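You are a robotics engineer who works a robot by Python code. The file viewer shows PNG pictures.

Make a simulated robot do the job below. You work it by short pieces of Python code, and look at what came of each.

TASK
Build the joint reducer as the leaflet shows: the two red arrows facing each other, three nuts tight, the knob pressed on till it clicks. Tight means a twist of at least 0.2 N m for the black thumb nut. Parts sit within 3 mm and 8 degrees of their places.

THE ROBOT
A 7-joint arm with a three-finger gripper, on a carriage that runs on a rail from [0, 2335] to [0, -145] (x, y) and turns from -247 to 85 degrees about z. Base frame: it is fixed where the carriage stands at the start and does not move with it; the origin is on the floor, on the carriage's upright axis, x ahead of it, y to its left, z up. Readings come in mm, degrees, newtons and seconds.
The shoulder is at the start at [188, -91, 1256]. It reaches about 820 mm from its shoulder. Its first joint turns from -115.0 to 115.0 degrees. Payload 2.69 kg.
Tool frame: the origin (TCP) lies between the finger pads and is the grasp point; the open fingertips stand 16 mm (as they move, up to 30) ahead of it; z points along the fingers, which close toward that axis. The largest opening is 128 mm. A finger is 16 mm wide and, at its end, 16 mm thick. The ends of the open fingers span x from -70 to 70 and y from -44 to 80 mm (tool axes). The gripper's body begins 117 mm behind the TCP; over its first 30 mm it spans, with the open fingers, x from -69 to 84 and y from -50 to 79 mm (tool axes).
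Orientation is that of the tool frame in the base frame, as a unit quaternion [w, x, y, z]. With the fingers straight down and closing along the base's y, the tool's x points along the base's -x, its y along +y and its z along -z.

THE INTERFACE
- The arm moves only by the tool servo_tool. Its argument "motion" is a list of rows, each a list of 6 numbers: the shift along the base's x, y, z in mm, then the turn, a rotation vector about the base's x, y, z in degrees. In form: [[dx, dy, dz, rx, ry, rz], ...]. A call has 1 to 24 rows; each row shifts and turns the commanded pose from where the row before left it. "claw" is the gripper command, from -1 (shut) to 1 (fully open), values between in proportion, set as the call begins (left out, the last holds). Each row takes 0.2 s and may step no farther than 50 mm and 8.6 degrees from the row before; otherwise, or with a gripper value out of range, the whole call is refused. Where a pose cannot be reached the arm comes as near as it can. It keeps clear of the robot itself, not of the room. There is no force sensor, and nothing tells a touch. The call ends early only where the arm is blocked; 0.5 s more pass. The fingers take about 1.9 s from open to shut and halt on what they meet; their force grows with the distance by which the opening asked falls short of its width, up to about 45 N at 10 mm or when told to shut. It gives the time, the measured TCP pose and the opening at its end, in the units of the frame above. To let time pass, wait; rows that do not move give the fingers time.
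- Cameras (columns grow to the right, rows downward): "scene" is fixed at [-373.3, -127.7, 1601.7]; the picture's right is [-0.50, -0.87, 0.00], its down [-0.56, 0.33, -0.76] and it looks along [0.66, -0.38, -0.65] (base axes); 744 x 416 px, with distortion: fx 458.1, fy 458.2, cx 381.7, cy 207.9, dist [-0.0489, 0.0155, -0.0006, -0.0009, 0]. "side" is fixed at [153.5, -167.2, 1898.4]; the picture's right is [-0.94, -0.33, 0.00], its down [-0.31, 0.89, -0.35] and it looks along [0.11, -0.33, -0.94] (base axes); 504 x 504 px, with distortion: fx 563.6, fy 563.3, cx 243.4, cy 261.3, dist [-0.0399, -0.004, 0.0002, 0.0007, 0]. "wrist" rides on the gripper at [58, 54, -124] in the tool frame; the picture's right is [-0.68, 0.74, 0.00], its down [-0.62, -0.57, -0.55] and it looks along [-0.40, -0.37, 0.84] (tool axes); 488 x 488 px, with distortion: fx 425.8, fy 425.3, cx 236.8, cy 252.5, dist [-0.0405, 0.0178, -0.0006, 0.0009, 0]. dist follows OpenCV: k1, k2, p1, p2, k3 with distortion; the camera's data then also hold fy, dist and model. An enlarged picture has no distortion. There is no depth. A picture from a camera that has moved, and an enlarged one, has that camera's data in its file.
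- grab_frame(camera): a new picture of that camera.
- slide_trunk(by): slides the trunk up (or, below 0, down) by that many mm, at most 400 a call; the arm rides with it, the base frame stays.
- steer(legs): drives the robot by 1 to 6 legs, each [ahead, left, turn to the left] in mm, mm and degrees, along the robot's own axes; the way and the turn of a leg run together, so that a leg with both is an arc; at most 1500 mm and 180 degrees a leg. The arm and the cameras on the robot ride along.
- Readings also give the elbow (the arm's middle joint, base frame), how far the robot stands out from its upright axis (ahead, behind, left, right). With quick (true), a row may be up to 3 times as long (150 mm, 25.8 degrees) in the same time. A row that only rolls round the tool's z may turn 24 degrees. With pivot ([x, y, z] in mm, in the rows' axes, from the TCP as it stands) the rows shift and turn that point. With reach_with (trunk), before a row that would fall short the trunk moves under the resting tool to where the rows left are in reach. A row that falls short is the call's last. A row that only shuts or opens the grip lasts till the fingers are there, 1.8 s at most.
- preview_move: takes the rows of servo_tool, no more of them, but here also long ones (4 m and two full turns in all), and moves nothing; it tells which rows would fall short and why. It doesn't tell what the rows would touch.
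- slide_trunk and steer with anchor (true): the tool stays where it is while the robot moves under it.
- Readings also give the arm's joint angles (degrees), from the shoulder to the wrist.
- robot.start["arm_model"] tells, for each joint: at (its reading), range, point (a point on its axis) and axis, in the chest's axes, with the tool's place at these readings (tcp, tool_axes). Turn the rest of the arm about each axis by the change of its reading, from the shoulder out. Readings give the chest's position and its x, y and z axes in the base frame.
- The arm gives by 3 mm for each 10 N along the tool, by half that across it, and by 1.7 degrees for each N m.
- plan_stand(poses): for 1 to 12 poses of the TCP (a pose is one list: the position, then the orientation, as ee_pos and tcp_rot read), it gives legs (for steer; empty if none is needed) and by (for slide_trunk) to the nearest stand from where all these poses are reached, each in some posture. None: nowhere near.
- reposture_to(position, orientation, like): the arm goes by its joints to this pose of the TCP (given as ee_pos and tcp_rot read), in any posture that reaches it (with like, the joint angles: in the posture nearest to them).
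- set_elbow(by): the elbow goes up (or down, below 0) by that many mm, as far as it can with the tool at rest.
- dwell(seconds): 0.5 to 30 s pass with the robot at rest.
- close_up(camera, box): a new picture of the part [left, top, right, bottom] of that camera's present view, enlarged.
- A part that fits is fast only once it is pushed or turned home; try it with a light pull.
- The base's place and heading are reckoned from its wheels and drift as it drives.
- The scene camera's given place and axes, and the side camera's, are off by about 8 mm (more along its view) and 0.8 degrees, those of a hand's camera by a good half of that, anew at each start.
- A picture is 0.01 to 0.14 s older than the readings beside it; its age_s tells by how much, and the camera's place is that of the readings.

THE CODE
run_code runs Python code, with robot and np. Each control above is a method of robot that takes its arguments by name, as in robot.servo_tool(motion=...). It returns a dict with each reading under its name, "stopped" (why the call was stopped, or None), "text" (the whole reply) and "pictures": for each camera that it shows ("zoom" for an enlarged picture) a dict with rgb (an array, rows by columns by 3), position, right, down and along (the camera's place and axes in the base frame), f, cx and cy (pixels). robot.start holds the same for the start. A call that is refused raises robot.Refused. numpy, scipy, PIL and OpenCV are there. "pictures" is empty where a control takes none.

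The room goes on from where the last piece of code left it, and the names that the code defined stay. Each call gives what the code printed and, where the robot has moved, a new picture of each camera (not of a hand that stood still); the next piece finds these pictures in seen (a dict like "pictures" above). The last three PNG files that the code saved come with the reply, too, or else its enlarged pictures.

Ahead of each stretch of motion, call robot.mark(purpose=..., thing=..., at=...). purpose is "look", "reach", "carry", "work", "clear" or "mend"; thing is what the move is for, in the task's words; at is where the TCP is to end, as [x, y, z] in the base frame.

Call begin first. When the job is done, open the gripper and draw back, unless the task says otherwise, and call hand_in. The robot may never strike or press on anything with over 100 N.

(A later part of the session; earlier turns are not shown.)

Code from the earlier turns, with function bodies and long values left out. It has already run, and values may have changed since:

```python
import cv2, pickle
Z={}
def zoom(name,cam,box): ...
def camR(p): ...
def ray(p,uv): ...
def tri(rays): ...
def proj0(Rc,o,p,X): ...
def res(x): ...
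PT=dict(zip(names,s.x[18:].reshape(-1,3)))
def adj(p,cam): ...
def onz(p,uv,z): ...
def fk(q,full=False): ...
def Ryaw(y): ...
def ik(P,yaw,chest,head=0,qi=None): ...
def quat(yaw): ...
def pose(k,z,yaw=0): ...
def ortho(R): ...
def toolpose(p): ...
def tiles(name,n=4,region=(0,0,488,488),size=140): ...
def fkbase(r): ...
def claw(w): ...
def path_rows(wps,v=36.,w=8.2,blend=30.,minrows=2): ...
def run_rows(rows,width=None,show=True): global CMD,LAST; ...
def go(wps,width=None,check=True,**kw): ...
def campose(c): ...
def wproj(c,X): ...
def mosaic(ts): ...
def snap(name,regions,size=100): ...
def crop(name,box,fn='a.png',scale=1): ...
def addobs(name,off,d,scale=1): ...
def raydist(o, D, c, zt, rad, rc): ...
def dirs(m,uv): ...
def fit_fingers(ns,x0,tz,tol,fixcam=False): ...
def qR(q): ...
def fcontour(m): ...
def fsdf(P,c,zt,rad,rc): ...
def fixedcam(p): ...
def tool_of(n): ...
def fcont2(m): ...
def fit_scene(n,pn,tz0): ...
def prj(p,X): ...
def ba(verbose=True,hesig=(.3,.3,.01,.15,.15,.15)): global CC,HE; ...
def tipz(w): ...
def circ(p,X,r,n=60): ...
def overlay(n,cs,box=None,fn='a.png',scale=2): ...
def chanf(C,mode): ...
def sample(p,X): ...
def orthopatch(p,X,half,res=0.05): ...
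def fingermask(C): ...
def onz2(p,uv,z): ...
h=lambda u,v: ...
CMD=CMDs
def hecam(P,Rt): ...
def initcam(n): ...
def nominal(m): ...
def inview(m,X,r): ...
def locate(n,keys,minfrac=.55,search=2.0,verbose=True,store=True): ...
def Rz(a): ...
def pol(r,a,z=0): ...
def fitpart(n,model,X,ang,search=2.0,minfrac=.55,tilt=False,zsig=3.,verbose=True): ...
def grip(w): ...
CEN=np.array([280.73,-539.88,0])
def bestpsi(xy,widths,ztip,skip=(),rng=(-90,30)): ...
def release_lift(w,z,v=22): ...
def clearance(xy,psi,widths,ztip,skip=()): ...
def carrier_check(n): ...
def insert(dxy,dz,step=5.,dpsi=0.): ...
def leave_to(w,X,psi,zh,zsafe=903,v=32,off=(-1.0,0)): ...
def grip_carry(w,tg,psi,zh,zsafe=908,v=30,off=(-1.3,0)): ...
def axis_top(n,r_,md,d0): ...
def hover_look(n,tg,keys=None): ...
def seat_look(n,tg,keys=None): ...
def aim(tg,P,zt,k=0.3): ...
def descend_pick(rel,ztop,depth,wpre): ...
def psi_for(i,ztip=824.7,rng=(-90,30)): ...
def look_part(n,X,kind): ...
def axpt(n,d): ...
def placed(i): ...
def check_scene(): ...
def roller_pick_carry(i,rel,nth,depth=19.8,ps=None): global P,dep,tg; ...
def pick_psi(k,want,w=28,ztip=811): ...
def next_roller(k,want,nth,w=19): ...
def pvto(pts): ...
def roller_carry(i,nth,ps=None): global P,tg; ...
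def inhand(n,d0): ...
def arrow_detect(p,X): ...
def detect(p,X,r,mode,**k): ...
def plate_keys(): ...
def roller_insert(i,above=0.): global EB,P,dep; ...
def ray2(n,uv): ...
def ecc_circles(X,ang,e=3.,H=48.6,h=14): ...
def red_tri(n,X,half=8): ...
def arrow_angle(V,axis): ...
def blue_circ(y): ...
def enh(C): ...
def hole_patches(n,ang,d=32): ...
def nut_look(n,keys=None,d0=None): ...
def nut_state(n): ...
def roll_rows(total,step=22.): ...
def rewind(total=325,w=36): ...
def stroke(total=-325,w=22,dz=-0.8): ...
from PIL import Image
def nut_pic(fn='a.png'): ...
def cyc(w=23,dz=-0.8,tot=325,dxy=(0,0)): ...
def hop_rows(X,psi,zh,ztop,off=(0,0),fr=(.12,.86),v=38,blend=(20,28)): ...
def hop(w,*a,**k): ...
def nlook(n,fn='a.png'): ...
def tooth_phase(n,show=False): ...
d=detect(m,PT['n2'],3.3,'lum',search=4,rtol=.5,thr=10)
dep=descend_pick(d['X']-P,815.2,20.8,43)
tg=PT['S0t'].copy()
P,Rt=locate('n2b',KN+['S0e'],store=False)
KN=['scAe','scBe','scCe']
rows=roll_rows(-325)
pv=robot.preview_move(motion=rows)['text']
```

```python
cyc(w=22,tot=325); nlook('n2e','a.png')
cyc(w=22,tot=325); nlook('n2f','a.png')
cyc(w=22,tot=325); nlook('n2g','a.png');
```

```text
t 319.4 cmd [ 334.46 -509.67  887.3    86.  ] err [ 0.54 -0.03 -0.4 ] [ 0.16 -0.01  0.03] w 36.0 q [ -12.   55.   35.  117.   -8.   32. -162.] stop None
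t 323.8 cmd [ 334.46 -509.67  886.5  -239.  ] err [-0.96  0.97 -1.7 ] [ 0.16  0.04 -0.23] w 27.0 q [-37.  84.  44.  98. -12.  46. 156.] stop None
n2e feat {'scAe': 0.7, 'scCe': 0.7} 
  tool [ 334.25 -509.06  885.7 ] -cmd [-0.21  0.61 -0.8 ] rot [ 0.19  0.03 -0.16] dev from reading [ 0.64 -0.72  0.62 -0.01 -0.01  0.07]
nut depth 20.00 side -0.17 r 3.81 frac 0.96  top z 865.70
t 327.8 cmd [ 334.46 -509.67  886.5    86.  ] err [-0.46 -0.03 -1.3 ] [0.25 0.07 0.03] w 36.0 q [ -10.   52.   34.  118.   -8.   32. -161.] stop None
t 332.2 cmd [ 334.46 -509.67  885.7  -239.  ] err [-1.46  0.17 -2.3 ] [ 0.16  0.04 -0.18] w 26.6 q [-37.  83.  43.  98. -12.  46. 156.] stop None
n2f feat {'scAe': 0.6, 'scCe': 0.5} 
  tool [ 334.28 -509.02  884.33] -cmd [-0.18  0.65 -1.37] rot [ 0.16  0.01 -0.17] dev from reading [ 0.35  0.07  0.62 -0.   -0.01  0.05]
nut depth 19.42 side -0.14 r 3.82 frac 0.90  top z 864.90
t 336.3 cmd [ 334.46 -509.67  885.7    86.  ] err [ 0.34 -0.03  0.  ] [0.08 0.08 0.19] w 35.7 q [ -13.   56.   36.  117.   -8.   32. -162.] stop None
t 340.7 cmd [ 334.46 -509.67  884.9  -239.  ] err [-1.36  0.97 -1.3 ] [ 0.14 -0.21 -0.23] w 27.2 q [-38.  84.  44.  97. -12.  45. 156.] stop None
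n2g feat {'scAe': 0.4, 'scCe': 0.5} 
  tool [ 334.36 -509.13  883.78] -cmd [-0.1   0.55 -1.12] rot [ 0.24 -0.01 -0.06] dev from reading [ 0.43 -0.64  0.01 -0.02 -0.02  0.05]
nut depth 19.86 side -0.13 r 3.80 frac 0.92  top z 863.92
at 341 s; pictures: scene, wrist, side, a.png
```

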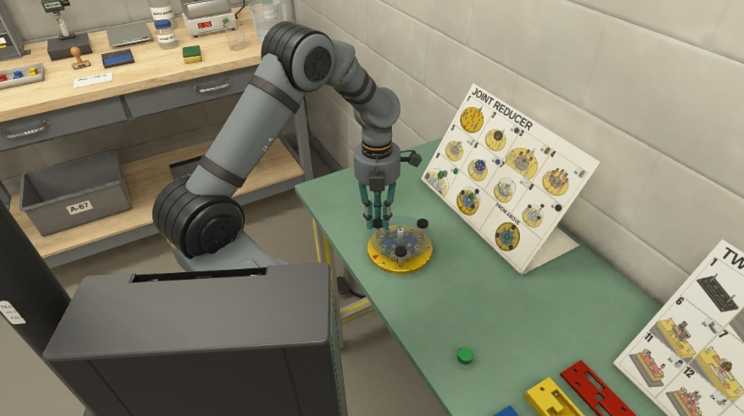

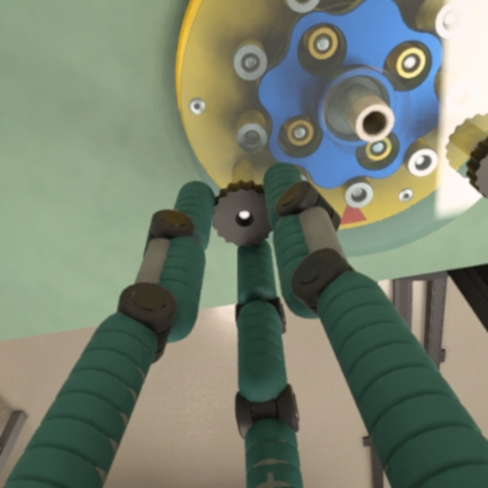

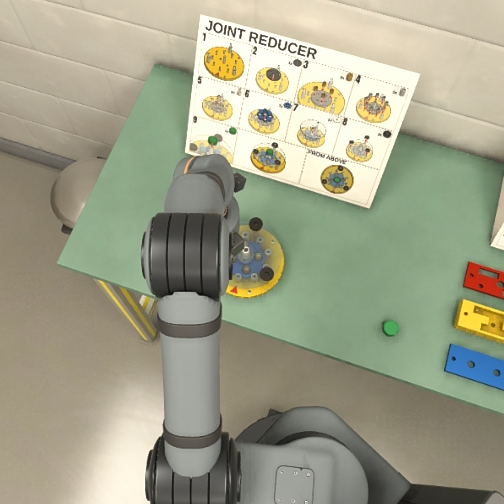

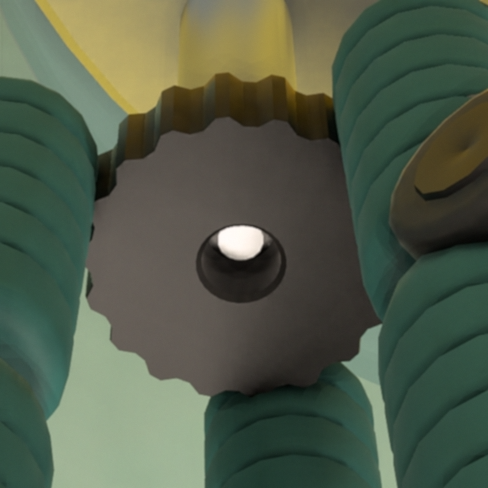

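```python
run_rows([[0.]*6]+roll_rows(325),width=36)
run_rows([[0.]*6,[0,0,-0.8,0,0,0]]+roll_rows(-300),width=23)
nlook('n2h','a.png'); print([tooth_phase(n)[0] for n in ('n2d','n2e','n2f','n2g','n2h')])
```

```text
t 344.9 cmd [ 334.46 -509.67  884.9    86.  ] err [-1.46 -0.03 -2.  ] [ 0.23 -0.25  0.03] w 36.4 q [ -14.   57.   36.  116.   -8.   32. -163.] stop None
t 349.2 cmd [ 334.46 -509.67  884.1  -214.  ] err [ 0.64  1.47 -1.3 ] [0.46 0.34 0.06] w 27.2 q [-36.  82.  43.  98. -12.  45. 131.] stop None
n2h feat {'scAe': 0.1} 
  tool [ 334.52 -509.26  883.22] -cmd [ 0.06  0.41 -0.88] rot [0.33 0.37 0.12] dev from reading [ 0.21 -0.26 -0.07 -0.   -0.    0.  ]
nut depth 19.66 side -0.27 r 3.85 frac 0.92  top z 863.56
[np.float64(9.945761418933124), np.float64(18.969548425198376), np.float64(8.608159957167349), np.float64(4.959117828541853), np.float64(0.4390594247311249)]
at 349 s; pictures: scene, wrist, side, a.png
```

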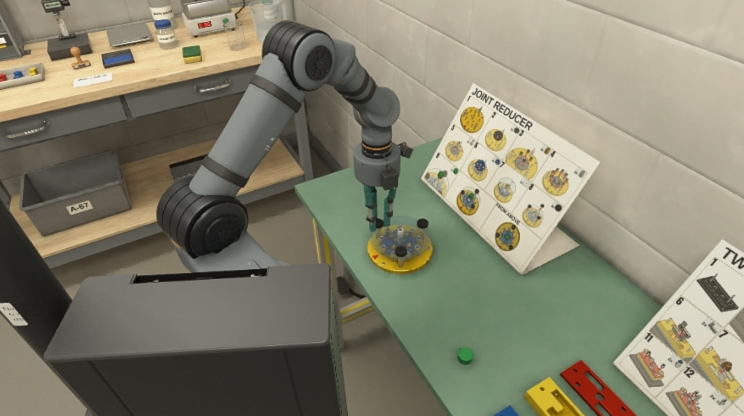

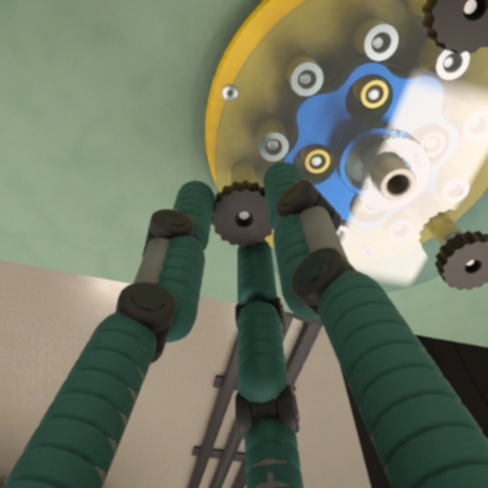

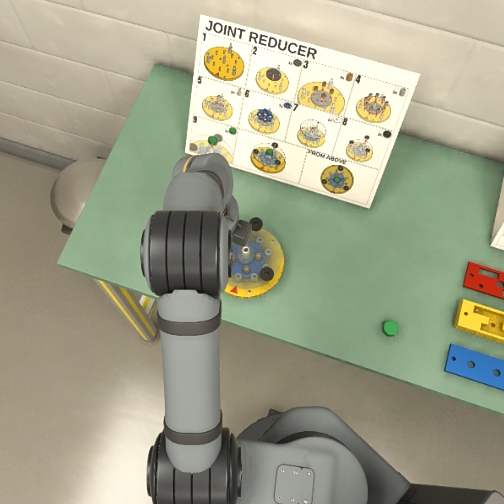

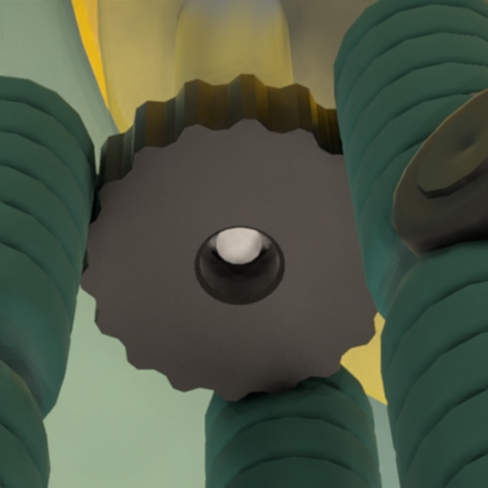

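```python
run_rows([[0.]*6]+[[0,0,0,0,0,-a] for a in (4.,7.,7.,6.,3.)],width=16)
nlook('n2i','a.png'); print([tooth_phase(n)[0] for n in ('n2h','n2i')])
```

```text
t 350.9 cmd [ 334.46 -509.67  884.1  -241.  ] err [ 0.74  1.67 -1.4 ] [0.22 0.14 1.41] w 26.7 q [-37.  84.  43.  98. -12.  46. 157.] stop None
n2i feat {'scAe': 0.6, 'scCe': 0.9} 
  tool [ 334.48 -509.06  883.17] -cmd [ 0.02  0.61 -0.93] rot [0.21 0.29 1.56] dev from reading [-0.52 -0.99  0.26 -0.02  0.    0.1 ]
nut depth 19.68 side -0.08 r 3.81 frac 0.90  top z 863.49
[np.float64(0.4390594247311249), np.float64(19.356902622711107)]
at 351 s; pictures: scene, wrist, side, a.png
```

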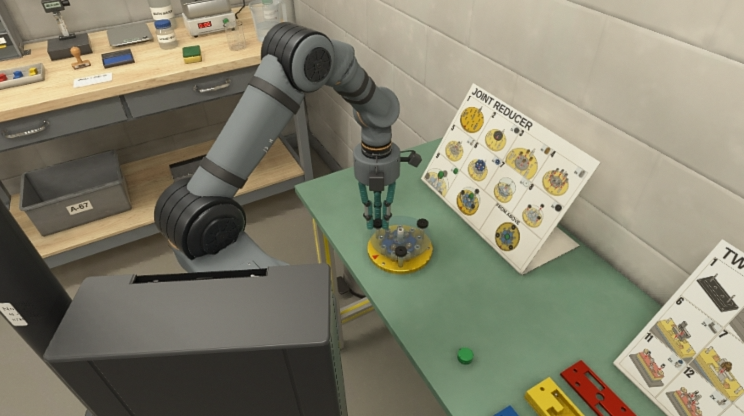

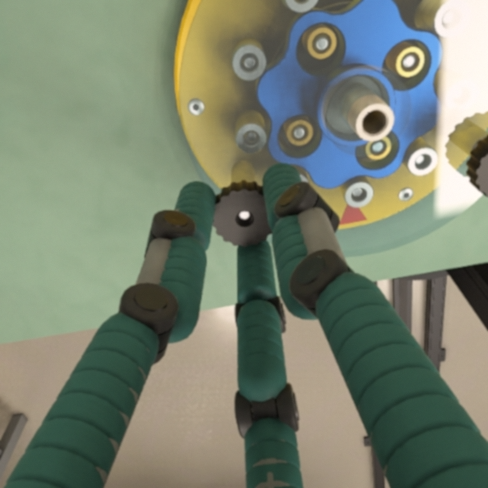

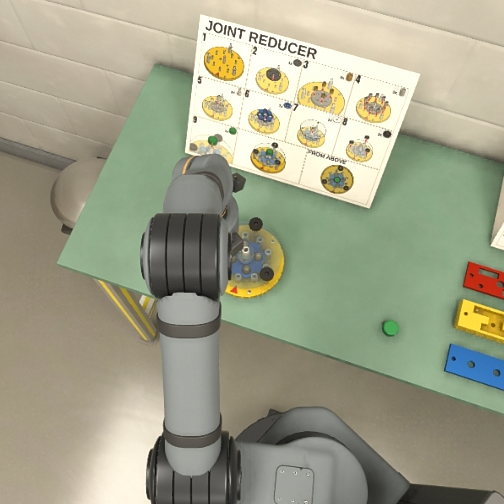

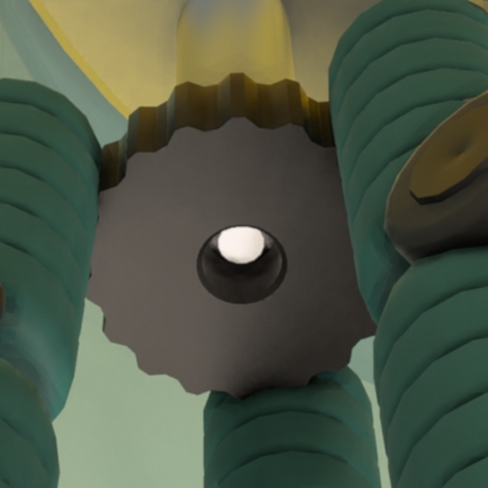

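```python
print([k for k in PT if k.startswith('k')], {k:PT[k] for k in PT if k.startswith('k')})
KB=np.array([-33.5,-498.9,815.5])
rows=hop_rows(KB,-145,858,918,off=(-0.3,0.),v=40); print(len(rows))
pv=robot.preview_move(motion=rows[:24])['text']; print(pv); assert 'every row is in reach' in pv
robot.mark(purpose='reach',thing='green knob',at=[-33.5,-498.9,833.0])
run_rows(rows,width=46)
m=snap('kba',[(160,100,330,270)],size=100); P,Rt=initcam('kba')
for md,r_ in (('lum',13.),('any',13.),('grn',15.),('any',15.)):
    d=detect(m,KB,r_,md,search=4,rtol=.15,thr=8)
    if d: print(md,d['X'],d['r'],d['frac'],d['X']-P)
crop('kba',(0,0,m['rgb'].shape[1],m['rgb'].shape[0]),'a.png',1) if False else None
a=robot.close_up(camera='wrist',box=[185,135,305,255])['pictures']['zoom']['rgb']; Image.fromarray(a).save('a.png')
check_scene()
```

```text
['kc', 'kh0', 'kh1', 'kh2', 'kh3', 'kp0', 'kp1', 'kp2', 'kp3', 'knob', 'kp0e', 'kp1e', 'kp2e', 'kp3e'] {'kc': array([ 447.54, -463.01,  808.29]), 'kh0': array([ 452.96, -481.21,  808.28]), 'kh1': array([ 429.29, -468.45,  808.28]), 'kh2': array([ 442.08, -444.78,  808.28]), 'kh3': array([ 465.76, -457.57,  808.28]), 'kp0': array([ 470.27, -475.4 ,  820.58]), 'kp1': array([ 435.  , -486.11,  820.57]), 'kp2': array([ 424.57, -450.68,  820.58]), 'kp3': array([ 459.92, -440.16,  820.58]), 'knob': array([ -33.48, -498.86,  815.46]), 'kp0e': array([ 470.74, -475.88,  819.66]), 'kp1e': array([ 435.05, -486.64,  819.66]), 'kp2e': array([ 424.47, -451.23,  819.67]), 'kp3e': array([ 459.88, -440.61,  819.66])}
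16
every row is in reach
t 354.9 cmd [ -33.8 -498.9  858.  -145. ] err [-1.7  0.  -0.8] [-0.33 -0.1   0.02] w 45.4 q [-11. 116.  45. 104.  -9.  36.   6.] stop None
lum [ -34.69 -497.75  815.5 ] 13.05107895911541 0.5897435897435898 [  0.35   0.86 -41.56]
any [ -34.97 -497.96  815.5 ] 12.726492147038332 0.4230769230769231 [  0.07   0.64 -41.56]
grn [ -35.6 -495.6  815.5] 14.704996568399737 0.2 [ -0.56   3.   -41.56]
any [ -33.49 -498.07  815.5 ] 14.772071377652656 0.5777777777777777 [  1.54   0.54 -41.56]
at 355 s; pictures: scene, wrist, side, a.png, b.png
```

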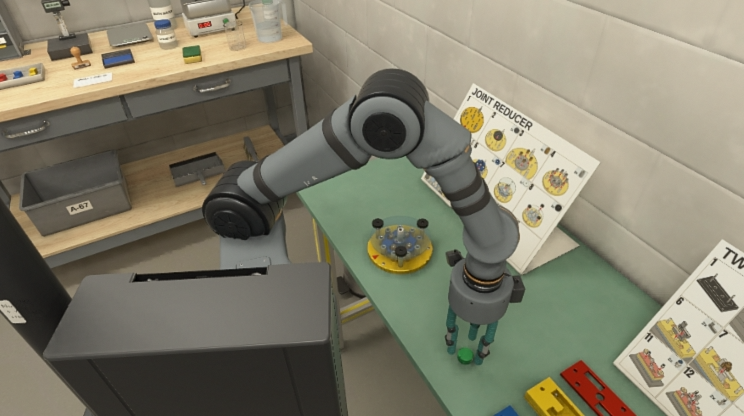

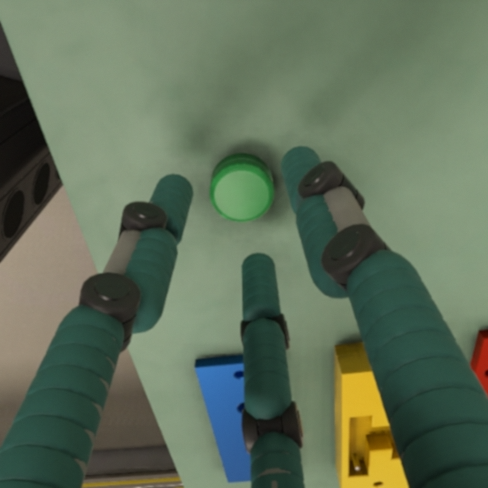

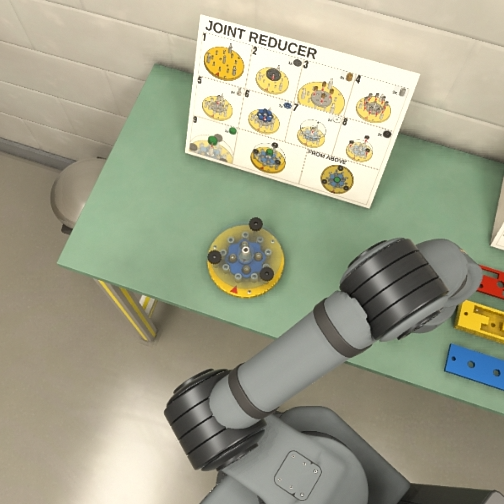

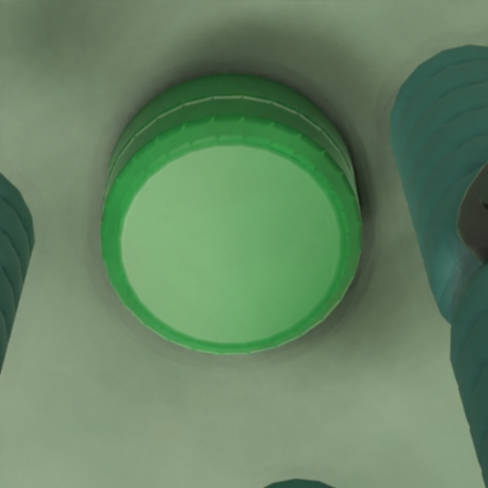

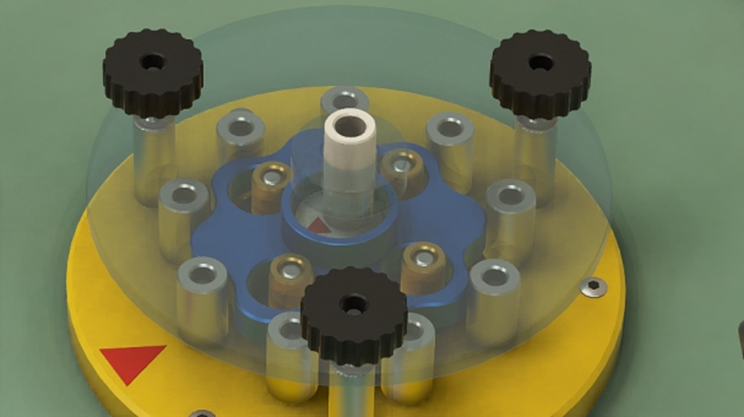

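```python
p=zoom('c_l9','side',[180,110,270,190]); Image.fromarray(p['rgb']).save('a.png')
p=zoom('c_top','side',[203,215,290,302]); Image.fromarray(p['rgb']).save('b.png')
p=zoom('c_fa','side',[305,148,370,213]); Image.fromarray(p['rgb']).save('c.png')
```

```text
at 355 s; pictures: a.png, b.png, c.png
```

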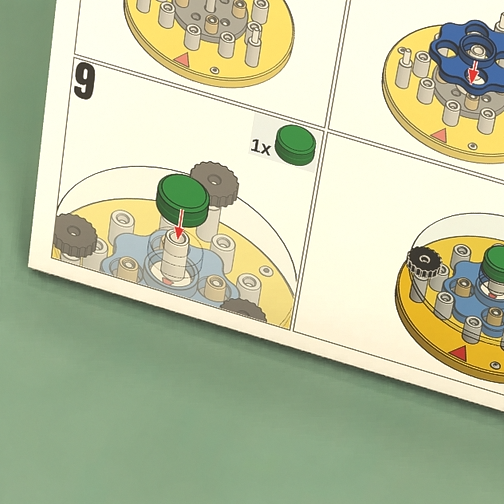

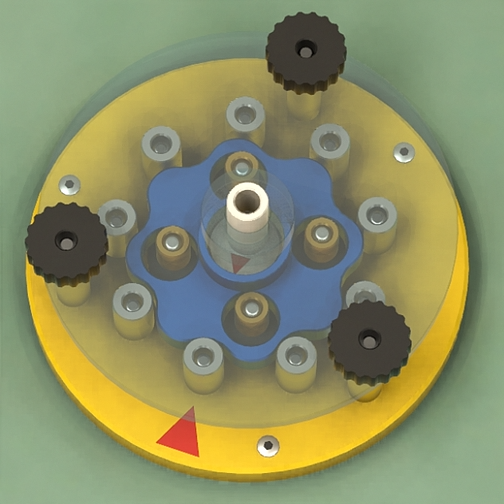

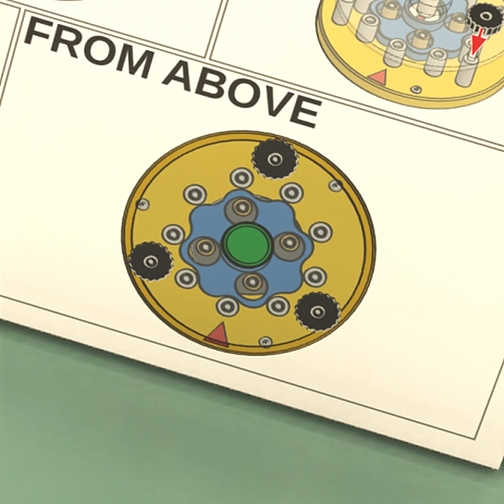

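```python
def red_tri2(p,X,half=8,k=.5):
    C,g=orthopatch(p,X,half,0.025); C=cv2.GaussianBlur(C.astype(np.float32),(0,0),3); R_,G,B=C[...,0],C[...,1],C[...,2]; s=(R_-G)/(R_+G+1e-6)
    hi=np.percentile(s,99); lo=np.median(s); red=s>lo+k*(hi-lo)
    nn,lab,st,ce=cv2.connectedComponentsWithStats(red.astype(np.uint8)); j=1+st[1:,4].argmax()
    cs,_=cv2.findContours((lab==j).astype(np.uint8),cv2.RETR_EXTERNAL,cv2.CHAIN_APPROX_NONE); c=max(cs,key=len)[:,0].astype(np.float32)
    _,t=cv2.minEnclosingTriangle(c[:,None]); t=t[:,0]; V=np.c_[X[0]-half+t[:,0]*.025,X[1]+half-t[:,1]*.025]
    return V,np.array([X[0]-half+ce[j,0]*.025,X[1]+half-ce[j,1]*.025]),C
ims=[]
for cam,box in (('side',[215,230,280,300]),('scene',[362,222,440,270])):
    p=zoom('c_arw_'+cam,cam,box); fixedcam(p)
    V,ce,C=red_tri2(p,np.array([CEN[0],CEN[1]+11,834.5])); print(cam,ce-CEN[:2],{k:round(float(v),1) for k,v in arrow_angle(V,np.array(CEN)).items()}); ims.append(C)
    V2,ce2,C2=red_tri2(p,PT['arw'],half=14); print('  plate arrow centroid',ce2-CEN[:2],PT['arw'][:2]-CEN[:2])
    d=detect(p,np.array([CEN[0],CEN[1],868.]),4.2,'lum',search=3,rtol=.3); print('  shaft',None if d is None else (d['X'][:2]-CEN[:2],d['r'],d['frac']))
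Image.fromarray(np.clip(np.hstack(ims)*1.5,0,255).astype(np.uint8)).save('a.png')
```

```text
side [0.12 9.76] {'axis_to_tip': 89.3, 'base_to_tip': 88.9, 'base_normal': 91.6, 'r_tip': 14.8, 'r_base': 7.4, 'w': 6.6}
  plate arrow centroid [ 0.24 69.02] [-0.07 68.41]
  shaft (array([ 0.33, -0.42]), np.float64(4.20432029615687), 0.9375)
scene [0.02 9.32] {'axis_to_tip': 89.5, 'base_to_tip': 87.7, 'base_normal': 89.4, 'r_tip': 14.3, 'r_base': 7.4, 'w': 7.5}
  plate arrow centroid [ 0.15 68.41] [-0.07 68.41]
  shaft (array([-0.13, -0.18]), np.float64(4.172604799178652), 0.7083333333333334)
at 355 s; pictures: a.png
```

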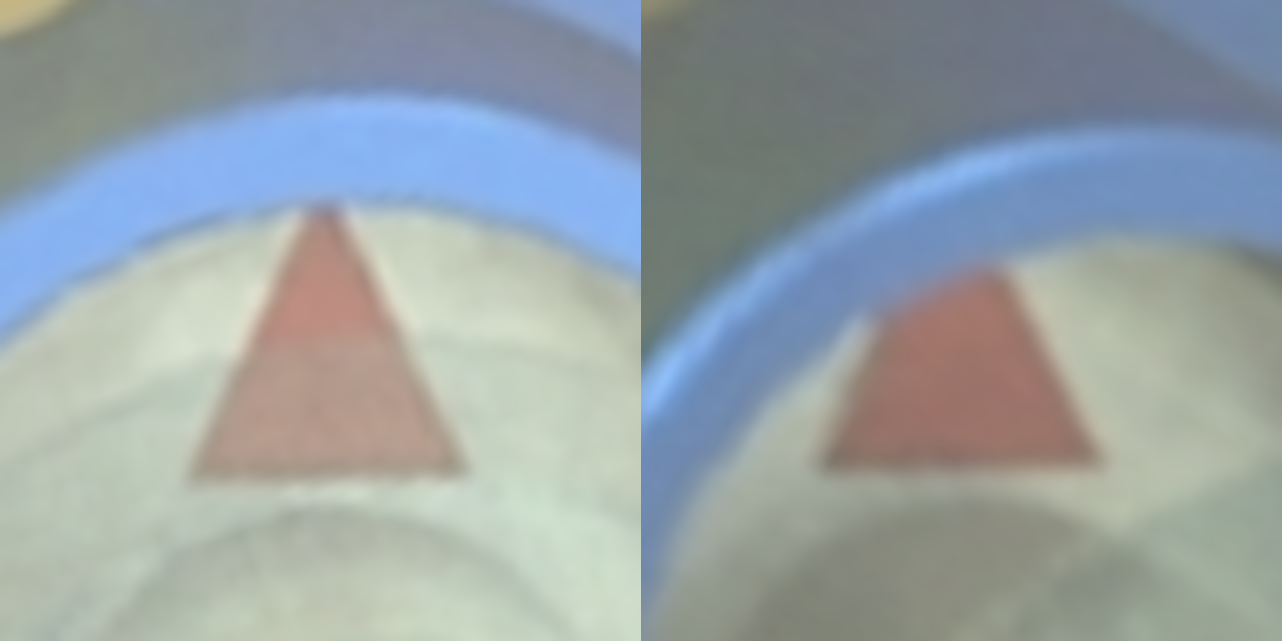

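```python
dep=descend_pick(np.array([0.3,0.8,-41.56]),815.5,18.6,46)
assert 15.8<dep<20.5
tg=np.array([CEN[0],CEN[1],868.])
rows=hop_rows(tg,-49,907.5,926,off=(0.0,0.0),fr=(.2,.93),blend=(25,14),v=38); print(len(rows))
pv=robot.preview_move(motion=rows[:24])['text']; print(pv); assert 'every row is in reach' in pv
robot.mark(purpose='carry',thing='green knob',at=[280.7,-539.9,893.0])
run_rows(rows,width=17)
m=snap('kbb',[(0,0,488,400)],size=125); P,Rt=locate('kbb',['scAe','scBe','scCe','arw'],store=False); nut_pic('a.png')
print(tg[:2]-(P+Rt[:,2]*(dep+15))[:2])
check_scene()
```

```text
t 356.4 cmd [ -33.56 -498.26  834.19 -145.  ] err [ 0.86 -0.24 -0.99] [-0.33 -0.1  -0.09] w 45.4 q [-13. 118.  50. 102.  -8.  33.   7.] stop None
top ahead of TCP by 17.2
15
every row is in reach
t 360.4 cmd [ 280.73 -539.88  907.5   -49.  ] err [-0.23  0.88 -1.5 ] [ 0.05  0.1  -0.13] w 29.7 q [-31.  85.  41.  98. -13.  48. -43.] stop None
kbb feat {'scAe': 1.0, 'scCe': 0.4, 'arw': 0.9} 
  tool [ 281.91 -540.08  906.27] -cmd [ 1.18 -0.2  -1.23] rot [ 0.08 -0.01 -0.01] dev from reading [ 0.56 -0.71  0.23 -0.02 -0.02 -0.08]
[-1.19  0.16]
at 360 s; pictures: scene, wrist, side, a.png, b.png
```

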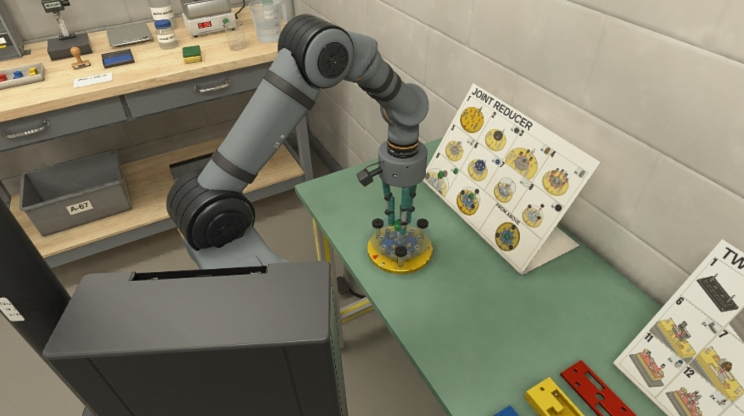

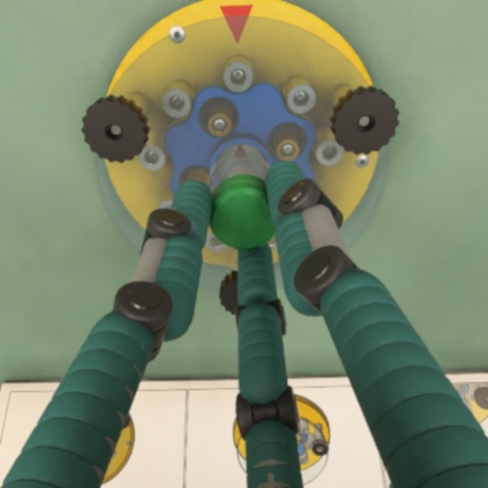

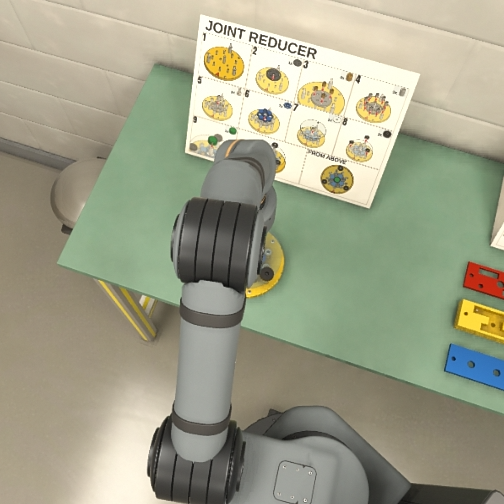

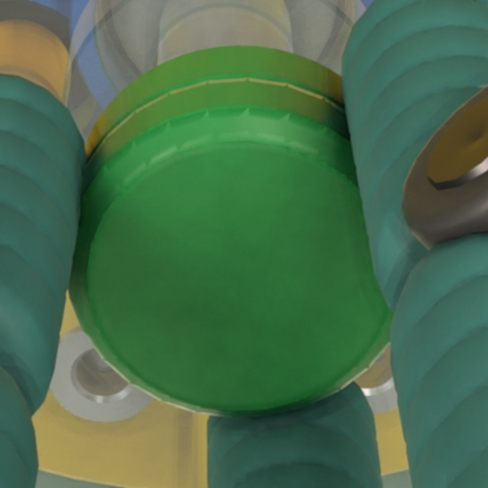

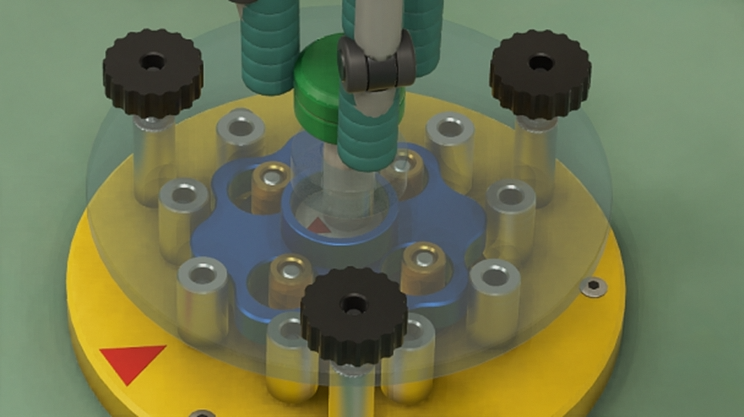

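```python
KN=['scAe','scBe','scCe','arw']
def knob_state(n,d0=None):
    m=Z[n]; P,Rt=tool_of(n); d0=d0 or dep; out=[]
    # lower silhouette edge (r=15 at 2 mm below the top) and the seam line seen from the camera side
    for md in ('any','lum'):
        d=detect(m,axpt(n,d0+2),15.,md,search=3,rtol=.03,thr=6)
        if d:
            uv=prj(m,d['X']); ds=np.arange(d0-8,d0+10,.02); Q=prj(m,P+ds[:,None]*Rt[:,2]); j=np.argmin(abs(Q[:,1]-uv[1])); out.append((md,round(ds[j]-2,2),round((uv[0]-Q[j,0])/12.2,2),round(d['r'],2),round(d['frac'],2)))
    print('knob',out)
def klook(n,fn='a.png'):
    m=snap(n,[(0,0,488,400)],size=125); P,Rt=locate(n,KN,store=False); a=nut_pic(fn); KP[n]=a; knob_state(n); return P,Rt
KP={}; KP['kbb']=np.array(Image.open('a.png')); knob_state('kbb')
insert((-1.15,0.15),892.5-CMD[2],step=4.)
klook('kbc'); check_scene()
```

```text
knob [('any', np.float64(15.21), np.float64(1.94), np.float64(14.88), 0.17), ('lum', np.float64(18.05), np.float64(-0.49), np.float64(14.88), 0.13)]
t 361.7 cmd [ 279.58 -539.73  892.5   -49.  ] err [-0.38  0.23  0.2 ] [ 0.16 -0.2  -0.29] w 29.7 q [-31.  86.  43.  98. -12.  46. -43.] stop None
kbc feat {'scAe': 0.3, 'scCe': 0.6, 'arw': 0.9} 
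  tool [ 280.2  -539.57  893.24] -cmd [0.62 0.16 0.74] rot [ 0.13 -0.14 -0.22] dev from reading [ 0.85  0.    0.58 -0.   -0.02 -0.01]
knob [('any', np.float64(18.71), np.float64(-1.38), np.float64(15.08), 0.19), ('lum', np.float64(17.61), np.float64(-0.14), np.float64(14.98), 0.22)]
at 362 s; pictures: scene, wrist, side, a.png, b.png
```

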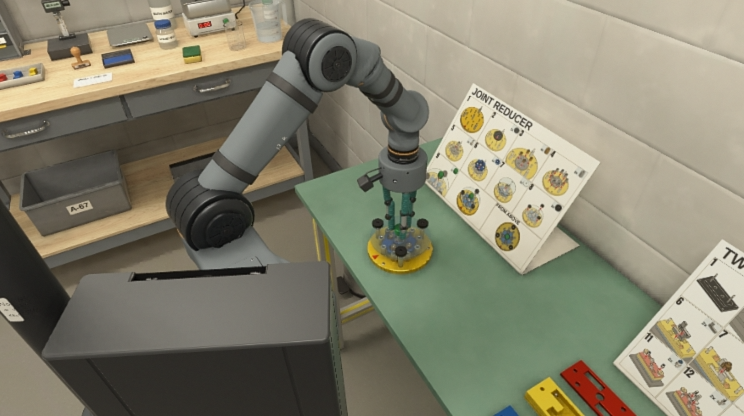

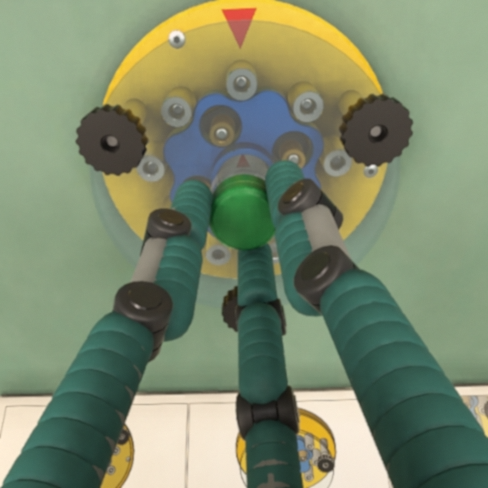

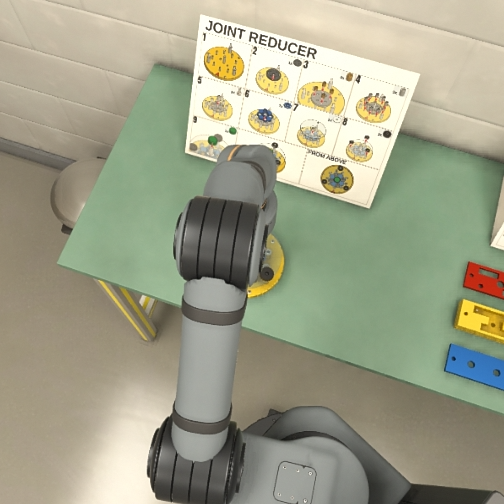

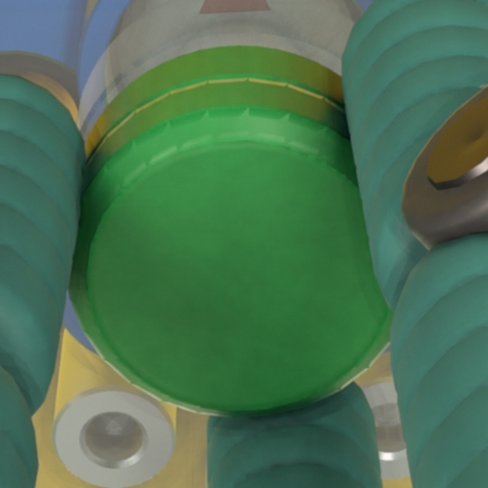

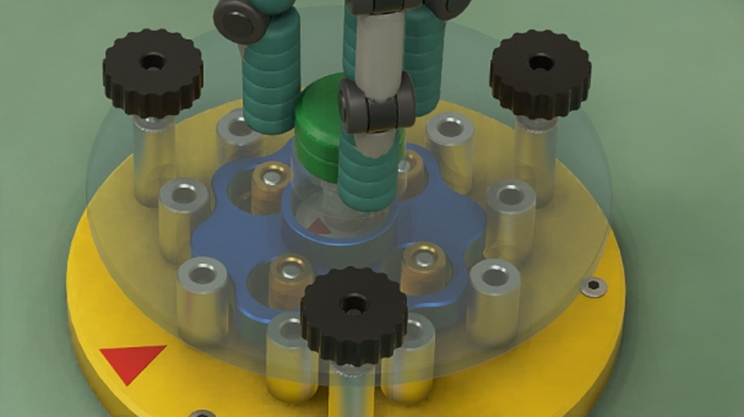

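```python
robot.mark(purpose='work',thing='green knob',at=[280.7,-539.9,890.5])
run_rows([[0.2,-0.1,-1.5,0,0,0]]+[[0,0,-2.,0,0,0]]*2+[[0,0,-1.5,0,0,0]])
klook('kbd'); check_scene()
def kshift(a,b):
    A=cv2.cvtColor(KP[a],cv2.COLOR_RGB2GRAY).astype(np.float32)[60:170,170:310]; B=cv2.cvtColor(KP[b],cv2.COLOR_RGB2GRAY).astype(np.float32)[20:230,150:330]
    r=cv2.matchTemplate(B,A,cv2.TM_CCOEFF_NORMED); j=np.unravel_index(r.argmax(),r.shape); return j[1]-20,j[0]-40,r.max()
print(kshift('kbb','kbc'),kshift('kbb','kbd'))
```

```text
t 362.7 cmd [ 279.78 -539.83  885.5   -49.  ] err [-0.48  0.23  7.1 ] [ 0.05  0.1  -0.29] w 29.7 q [-31.  86.  43.  98. -12.  46. -42.] stop None
kbd feat {'scAe': 0.4, 'scCe': 0.5, 'arw': 0.9} 
  tool [ 280.43 -539.69  893.24] -cmd [0.65 0.14 7.74] rot [ 0.05  0.05 -0.22] dev from reading [ 0.34  0.17  0.42  0.   -0.01 -0.01]
knob [('any', np.float64(16.61), np.float64(0.09), np.float64(14.89), 0.2), ('lum', np.float64(17.43), np.float64(-0.19), np.float64(14.94), 0.22)]
(np.int64(0), np.int64(0), np.float32(0.9690601)) (np.int64(0), np.int64(1), np.float32(0.9626409))
at 363 s; pictures: scene, wrist, side, a.png, b.png
```

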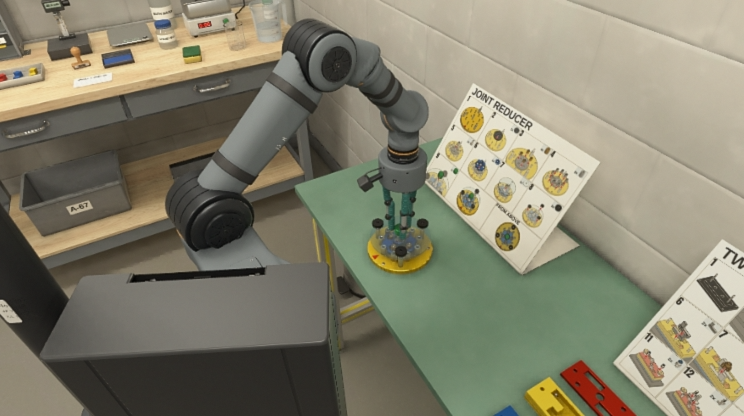

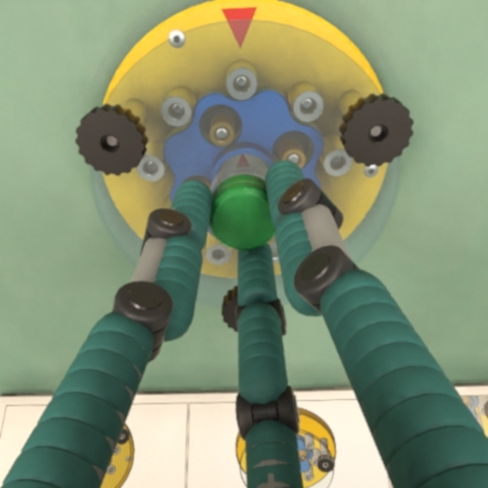

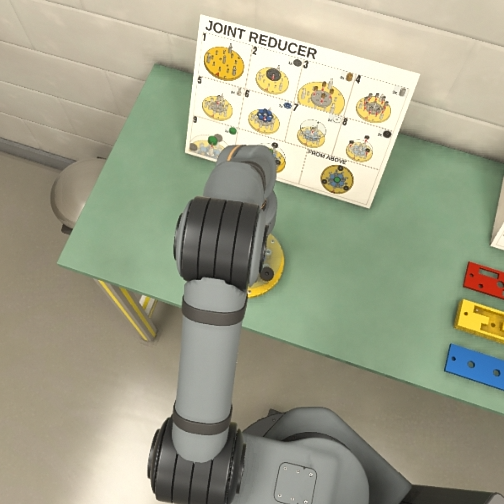

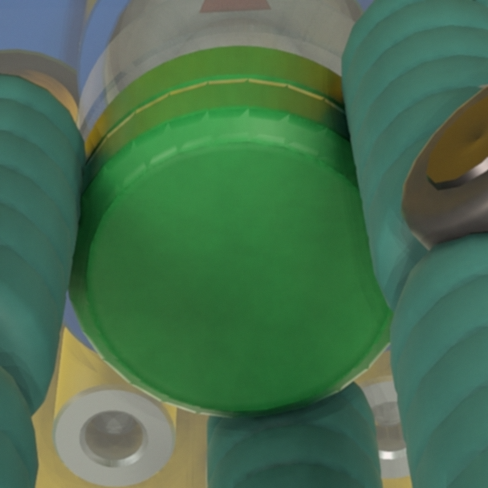

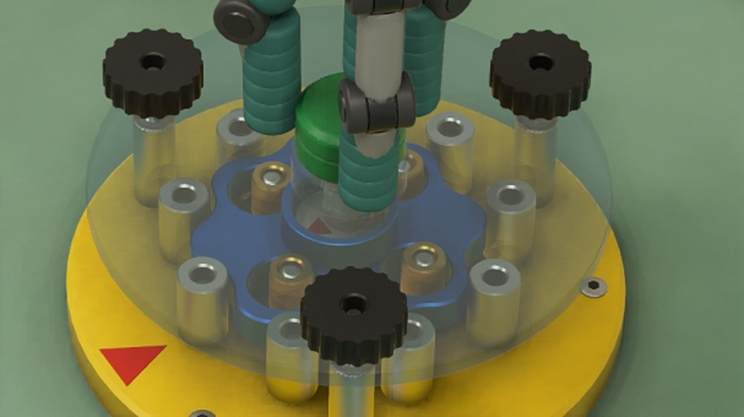

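```python
run_rows([[0,0,3.,0,0,0],[0,0,4.,0,0,0],[0,0,3.,0,0,0],[0,0,1.8,0,0,0]])
klook('kbe'); check_scene(); print(kshift('kbb','kbe'))
p=zoom('c_arw2','scene',[362,222,440,270]); fixedcam(p)
V,ce,C=red_tri2(p,np.array([CEN[0],CEN[1]+11,834.5])); print(ce-CEN[:2],{k:round(float(v),1) for k,v in arrow_angle(V,np.array(CEN)).items()})
```

```text
t 363.8 cmd [ 279.78 -539.83  897.3   -49.  ] err [-0.58 -1.07 -0.7 ] [ 0.1  -0.05 -0.18] w 29.7 q [-31.  86.  42.  98. -12.  46. -43.] stop None
kbe feat {'scAe': 0.1, 'scCe': 0.8, 'arw': 1.0} 
  tool [ 280.1  -539.85  896.46] -cmd [ 0.32 -0.02 -0.84] rot [ 0.16 -0.13 -0.21] dev from reading [-0.19  0.86  0.22  0.01  0.    0.02]
knob [('any', np.float64(16.19), np.float64(0.32), np.float64(14.99), 0.13), ('lum', np.float64(17.43), np.float64(-0.17), np.float64(14.97), 0.21)]
(np.int64(0), np.int64(1), np.float32(0.9707523))
[2.43 8.33] {'axis_to_tip': 80.3, 'base_to_tip': 92.0, 'base_normal': 91.2, 'r_tip': 13.7, 'r_base': 6.3, 'w': 6.7}
at 364 s; pictures: scene, wrist, side, a.png, b.png
```

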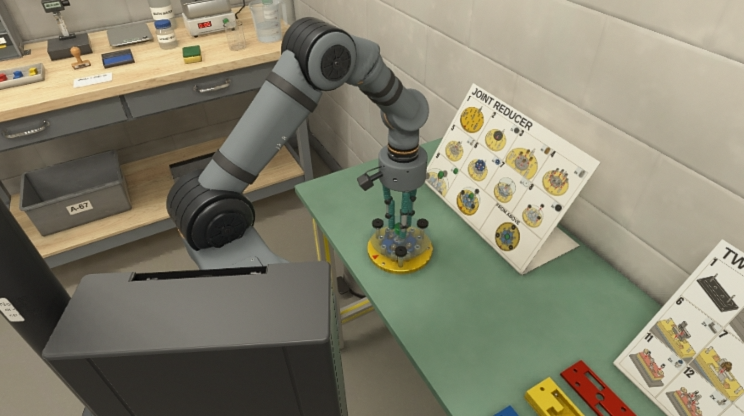

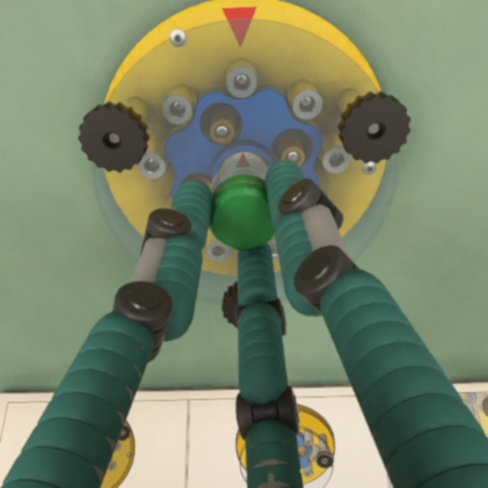

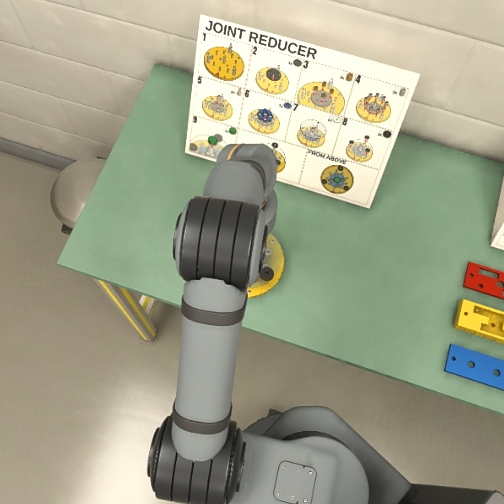

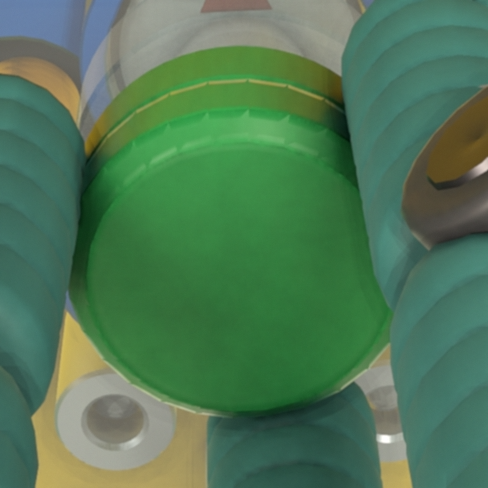

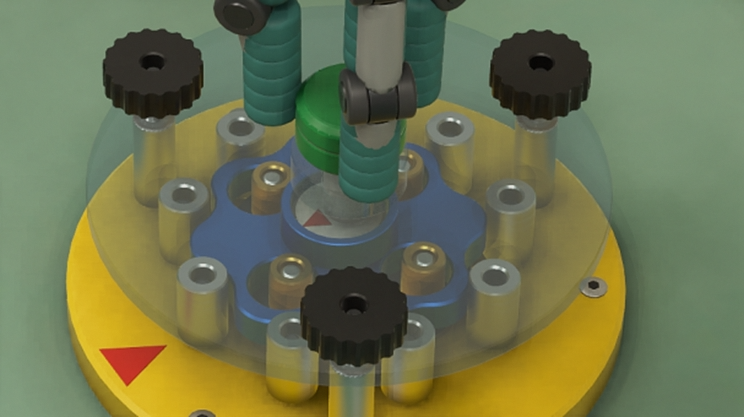

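```python
def side_profile(n,r=15.,d0=12,d1=40):
    m=Z[n]; P,Rt=tool_of(n); u=m['o']-P; u-=Rt[:,2]*(u@Rt[:,2]); u/=np.linalg.norm(u); v=np.cross(Rt[:,2],u)
    ds=np.arange(d0,d1,.03); an=np.radians(np.arange(-35,35,.12))
    pts=P+ds[:,None,None]*Rt[:,2]+r*(np.cos(an)[None,:,None]*u+np.sin(an)[None,:,None]*v)
    return ds,sample(m,pts)
ds,I=side_profile('kbb'); J=np.clip(I*1.5,0,255).astype(np.uint8).copy()
for z in range(12,40,2):
    y=int((z-12)/.03); cv2.line(J,(0,y),(25,y),(255,255,255),1); cv2.putText(J,str(z),(28,y+5),0,.5,(255,255,255),1)
Image.fromarray(J).save('a.png')
# far silhouette -> depth of the r=15 top edge
m=Z['kbb']; P,Rt=tool_of('kbb'); u=m['o']-P; u-=Rt[:,2]*(u@Rt[:,2]); u/=np.linalg.norm(u); v=np.cross(Rt[:,2],u)
an=np.radians(np.arange(110,250,.24)); d2=np.arange(10,28,.03)
I2=sample(m,P+d2[:,None,None]*Rt[:,2]+15*(np.cos(an)[None,:,None]*u+np.sin(an)[None,:,None]*v)); J=np.clip(I2*1.5,0,255).astype(np.uint8).copy()
for z in range(10,28,2):
    y=int((z-10)/.03); cv2.line(J,(0,y),(25,y),(255,255,255),1); cv2.putText(J,str(z),(28,y+5),0,.5,(255,255,255),1)
Image.fromarray(J).save('b.png')
# shaft top height from the two fixed cameras before the knob went on
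for n in ('c_arw_side','c_arw_scene'):
    p=Z[n]; d=detect(p,np.array([CEN[0],CEN[1],868.]),7.,'any',search=2,rtol=.1); print(n,d and (d['X'][:2]-CEN[:2],d['r'],d['frac']))
print({k:PT[k] for k in PT if k[0] in 'eE' or 'sh' in k})
```

```text
c_arw_side (array([ 0.35, -0.37]), np.float64(7.01984247819169), 0.8958333333333334)
c_arw_scene (array([-0.07, -0.22]), np.float64(7.094630592287079), 0.5)
{'E': array([ 574.2, -504. ,  847.9])}
at 364 s; pictures: a.png, b.png
```

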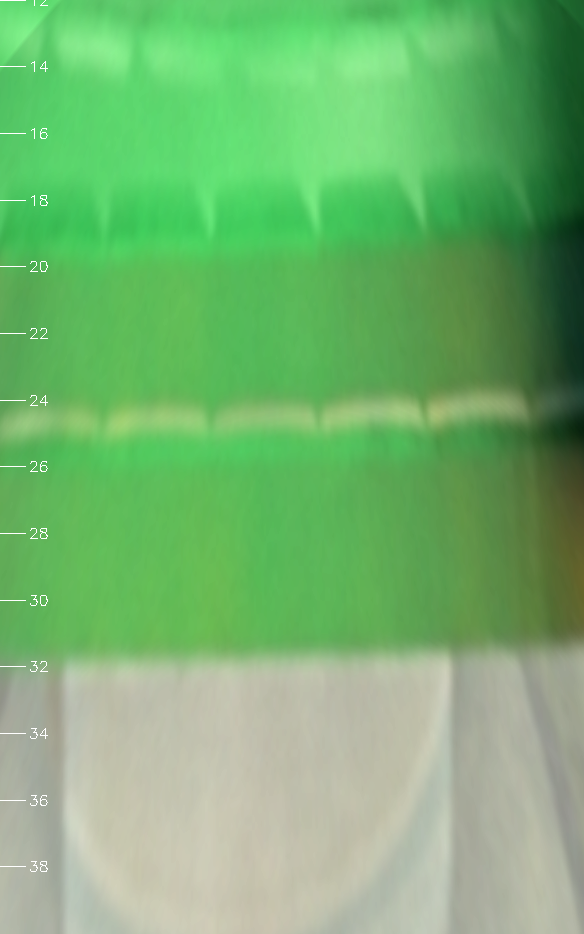

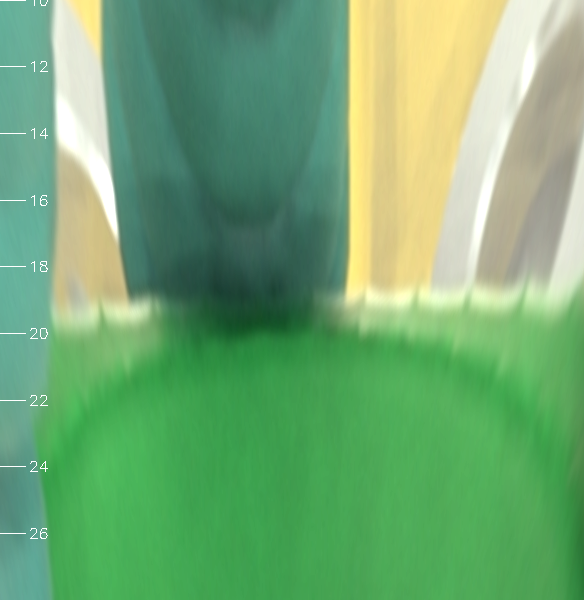

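```python
robot.mark(purpose='work',thing='green knob',at=[280.7,-539.9,893.2])
run_rows([[0.25,0,-2.,0,0,0.1],[0,0,-3.5,0,0,0.1],[0,0,-4.,0,0,0],[0,0,-3.5,0,0,0],[0,0,-1.5,0,0,0],[0.]*6,[0,0,2.5,0,0,0],[0,0,5.,0,0,0],[0,0,2.7,0,0,0]])
klook('kbf'); check_scene(); print(kshift('kbb','kbf'))
V,ce,C=red_tri2(Z['kbf'],np.array([CEN[0],CEN[1]+11,834.5])); print('wrist',ce-CEN[:2],{k:round(float(v),1) for k,v in arrow_angle(V,np.array(CEN)).items()})
p=zoom('c_arw2','scene',[362,222,440,270]); fixedcam(p)
V,ce,C=red_tri2(p,np.array([CEN[0],CEN[1]+11,834.5])); print('scene',ce-CEN[:2],{k:round(float(v),1) for k,v in arrow_angle(V,np.array(CEN)).items()})
```

```text
t 365.9 cmd [ 280.03 -539.83  893.    -48.8 ] err [-0.03 -1.07 -1.  ] [0.05 0.1  0.03] w 29.7 q [-30.  85.  43.  98. -12.  46. -43.] stop None
kbf feat {'scAe': 0.6, 'scCe': 0.3, 'arw': 1.0} 
  tool [ 280.35 -540.24  893.  ] -cmd [ 0.32 -0.41 -0.  ] rot [ 0.14 -0.03 -0.03] dev from reading [-0.24  0.79  0.24  0.01 -0.   -0.03]
knob [('any', np.float64(16.25), np.float64(0.22), np.float64(14.84), 0.21), ('lum', np.float64(17.21), np.float64(-0.13), np.float64(14.94), 0.19)]
(np.int64(1), np.int64(3), np.float32(0.9555645))
wrist [-0.41  9.99] {'axis_to_tip': 91.8, 'base_to_tip': 90.7, 'base_normal': 94.0, 'r_tip': 14.8, 'r_base': 7.6, 'w': 6.7}
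scene [-0.15  9.29] {'axis_to_tip': 90.2, 'base_to_tip': 87.7, 'base_normal': 91.4, 'r_tip': 14.4, 'r_base': 7.3, 'w': 7.3}
at 366 s; pictures: scene, wrist, side, a.png, b.png
```

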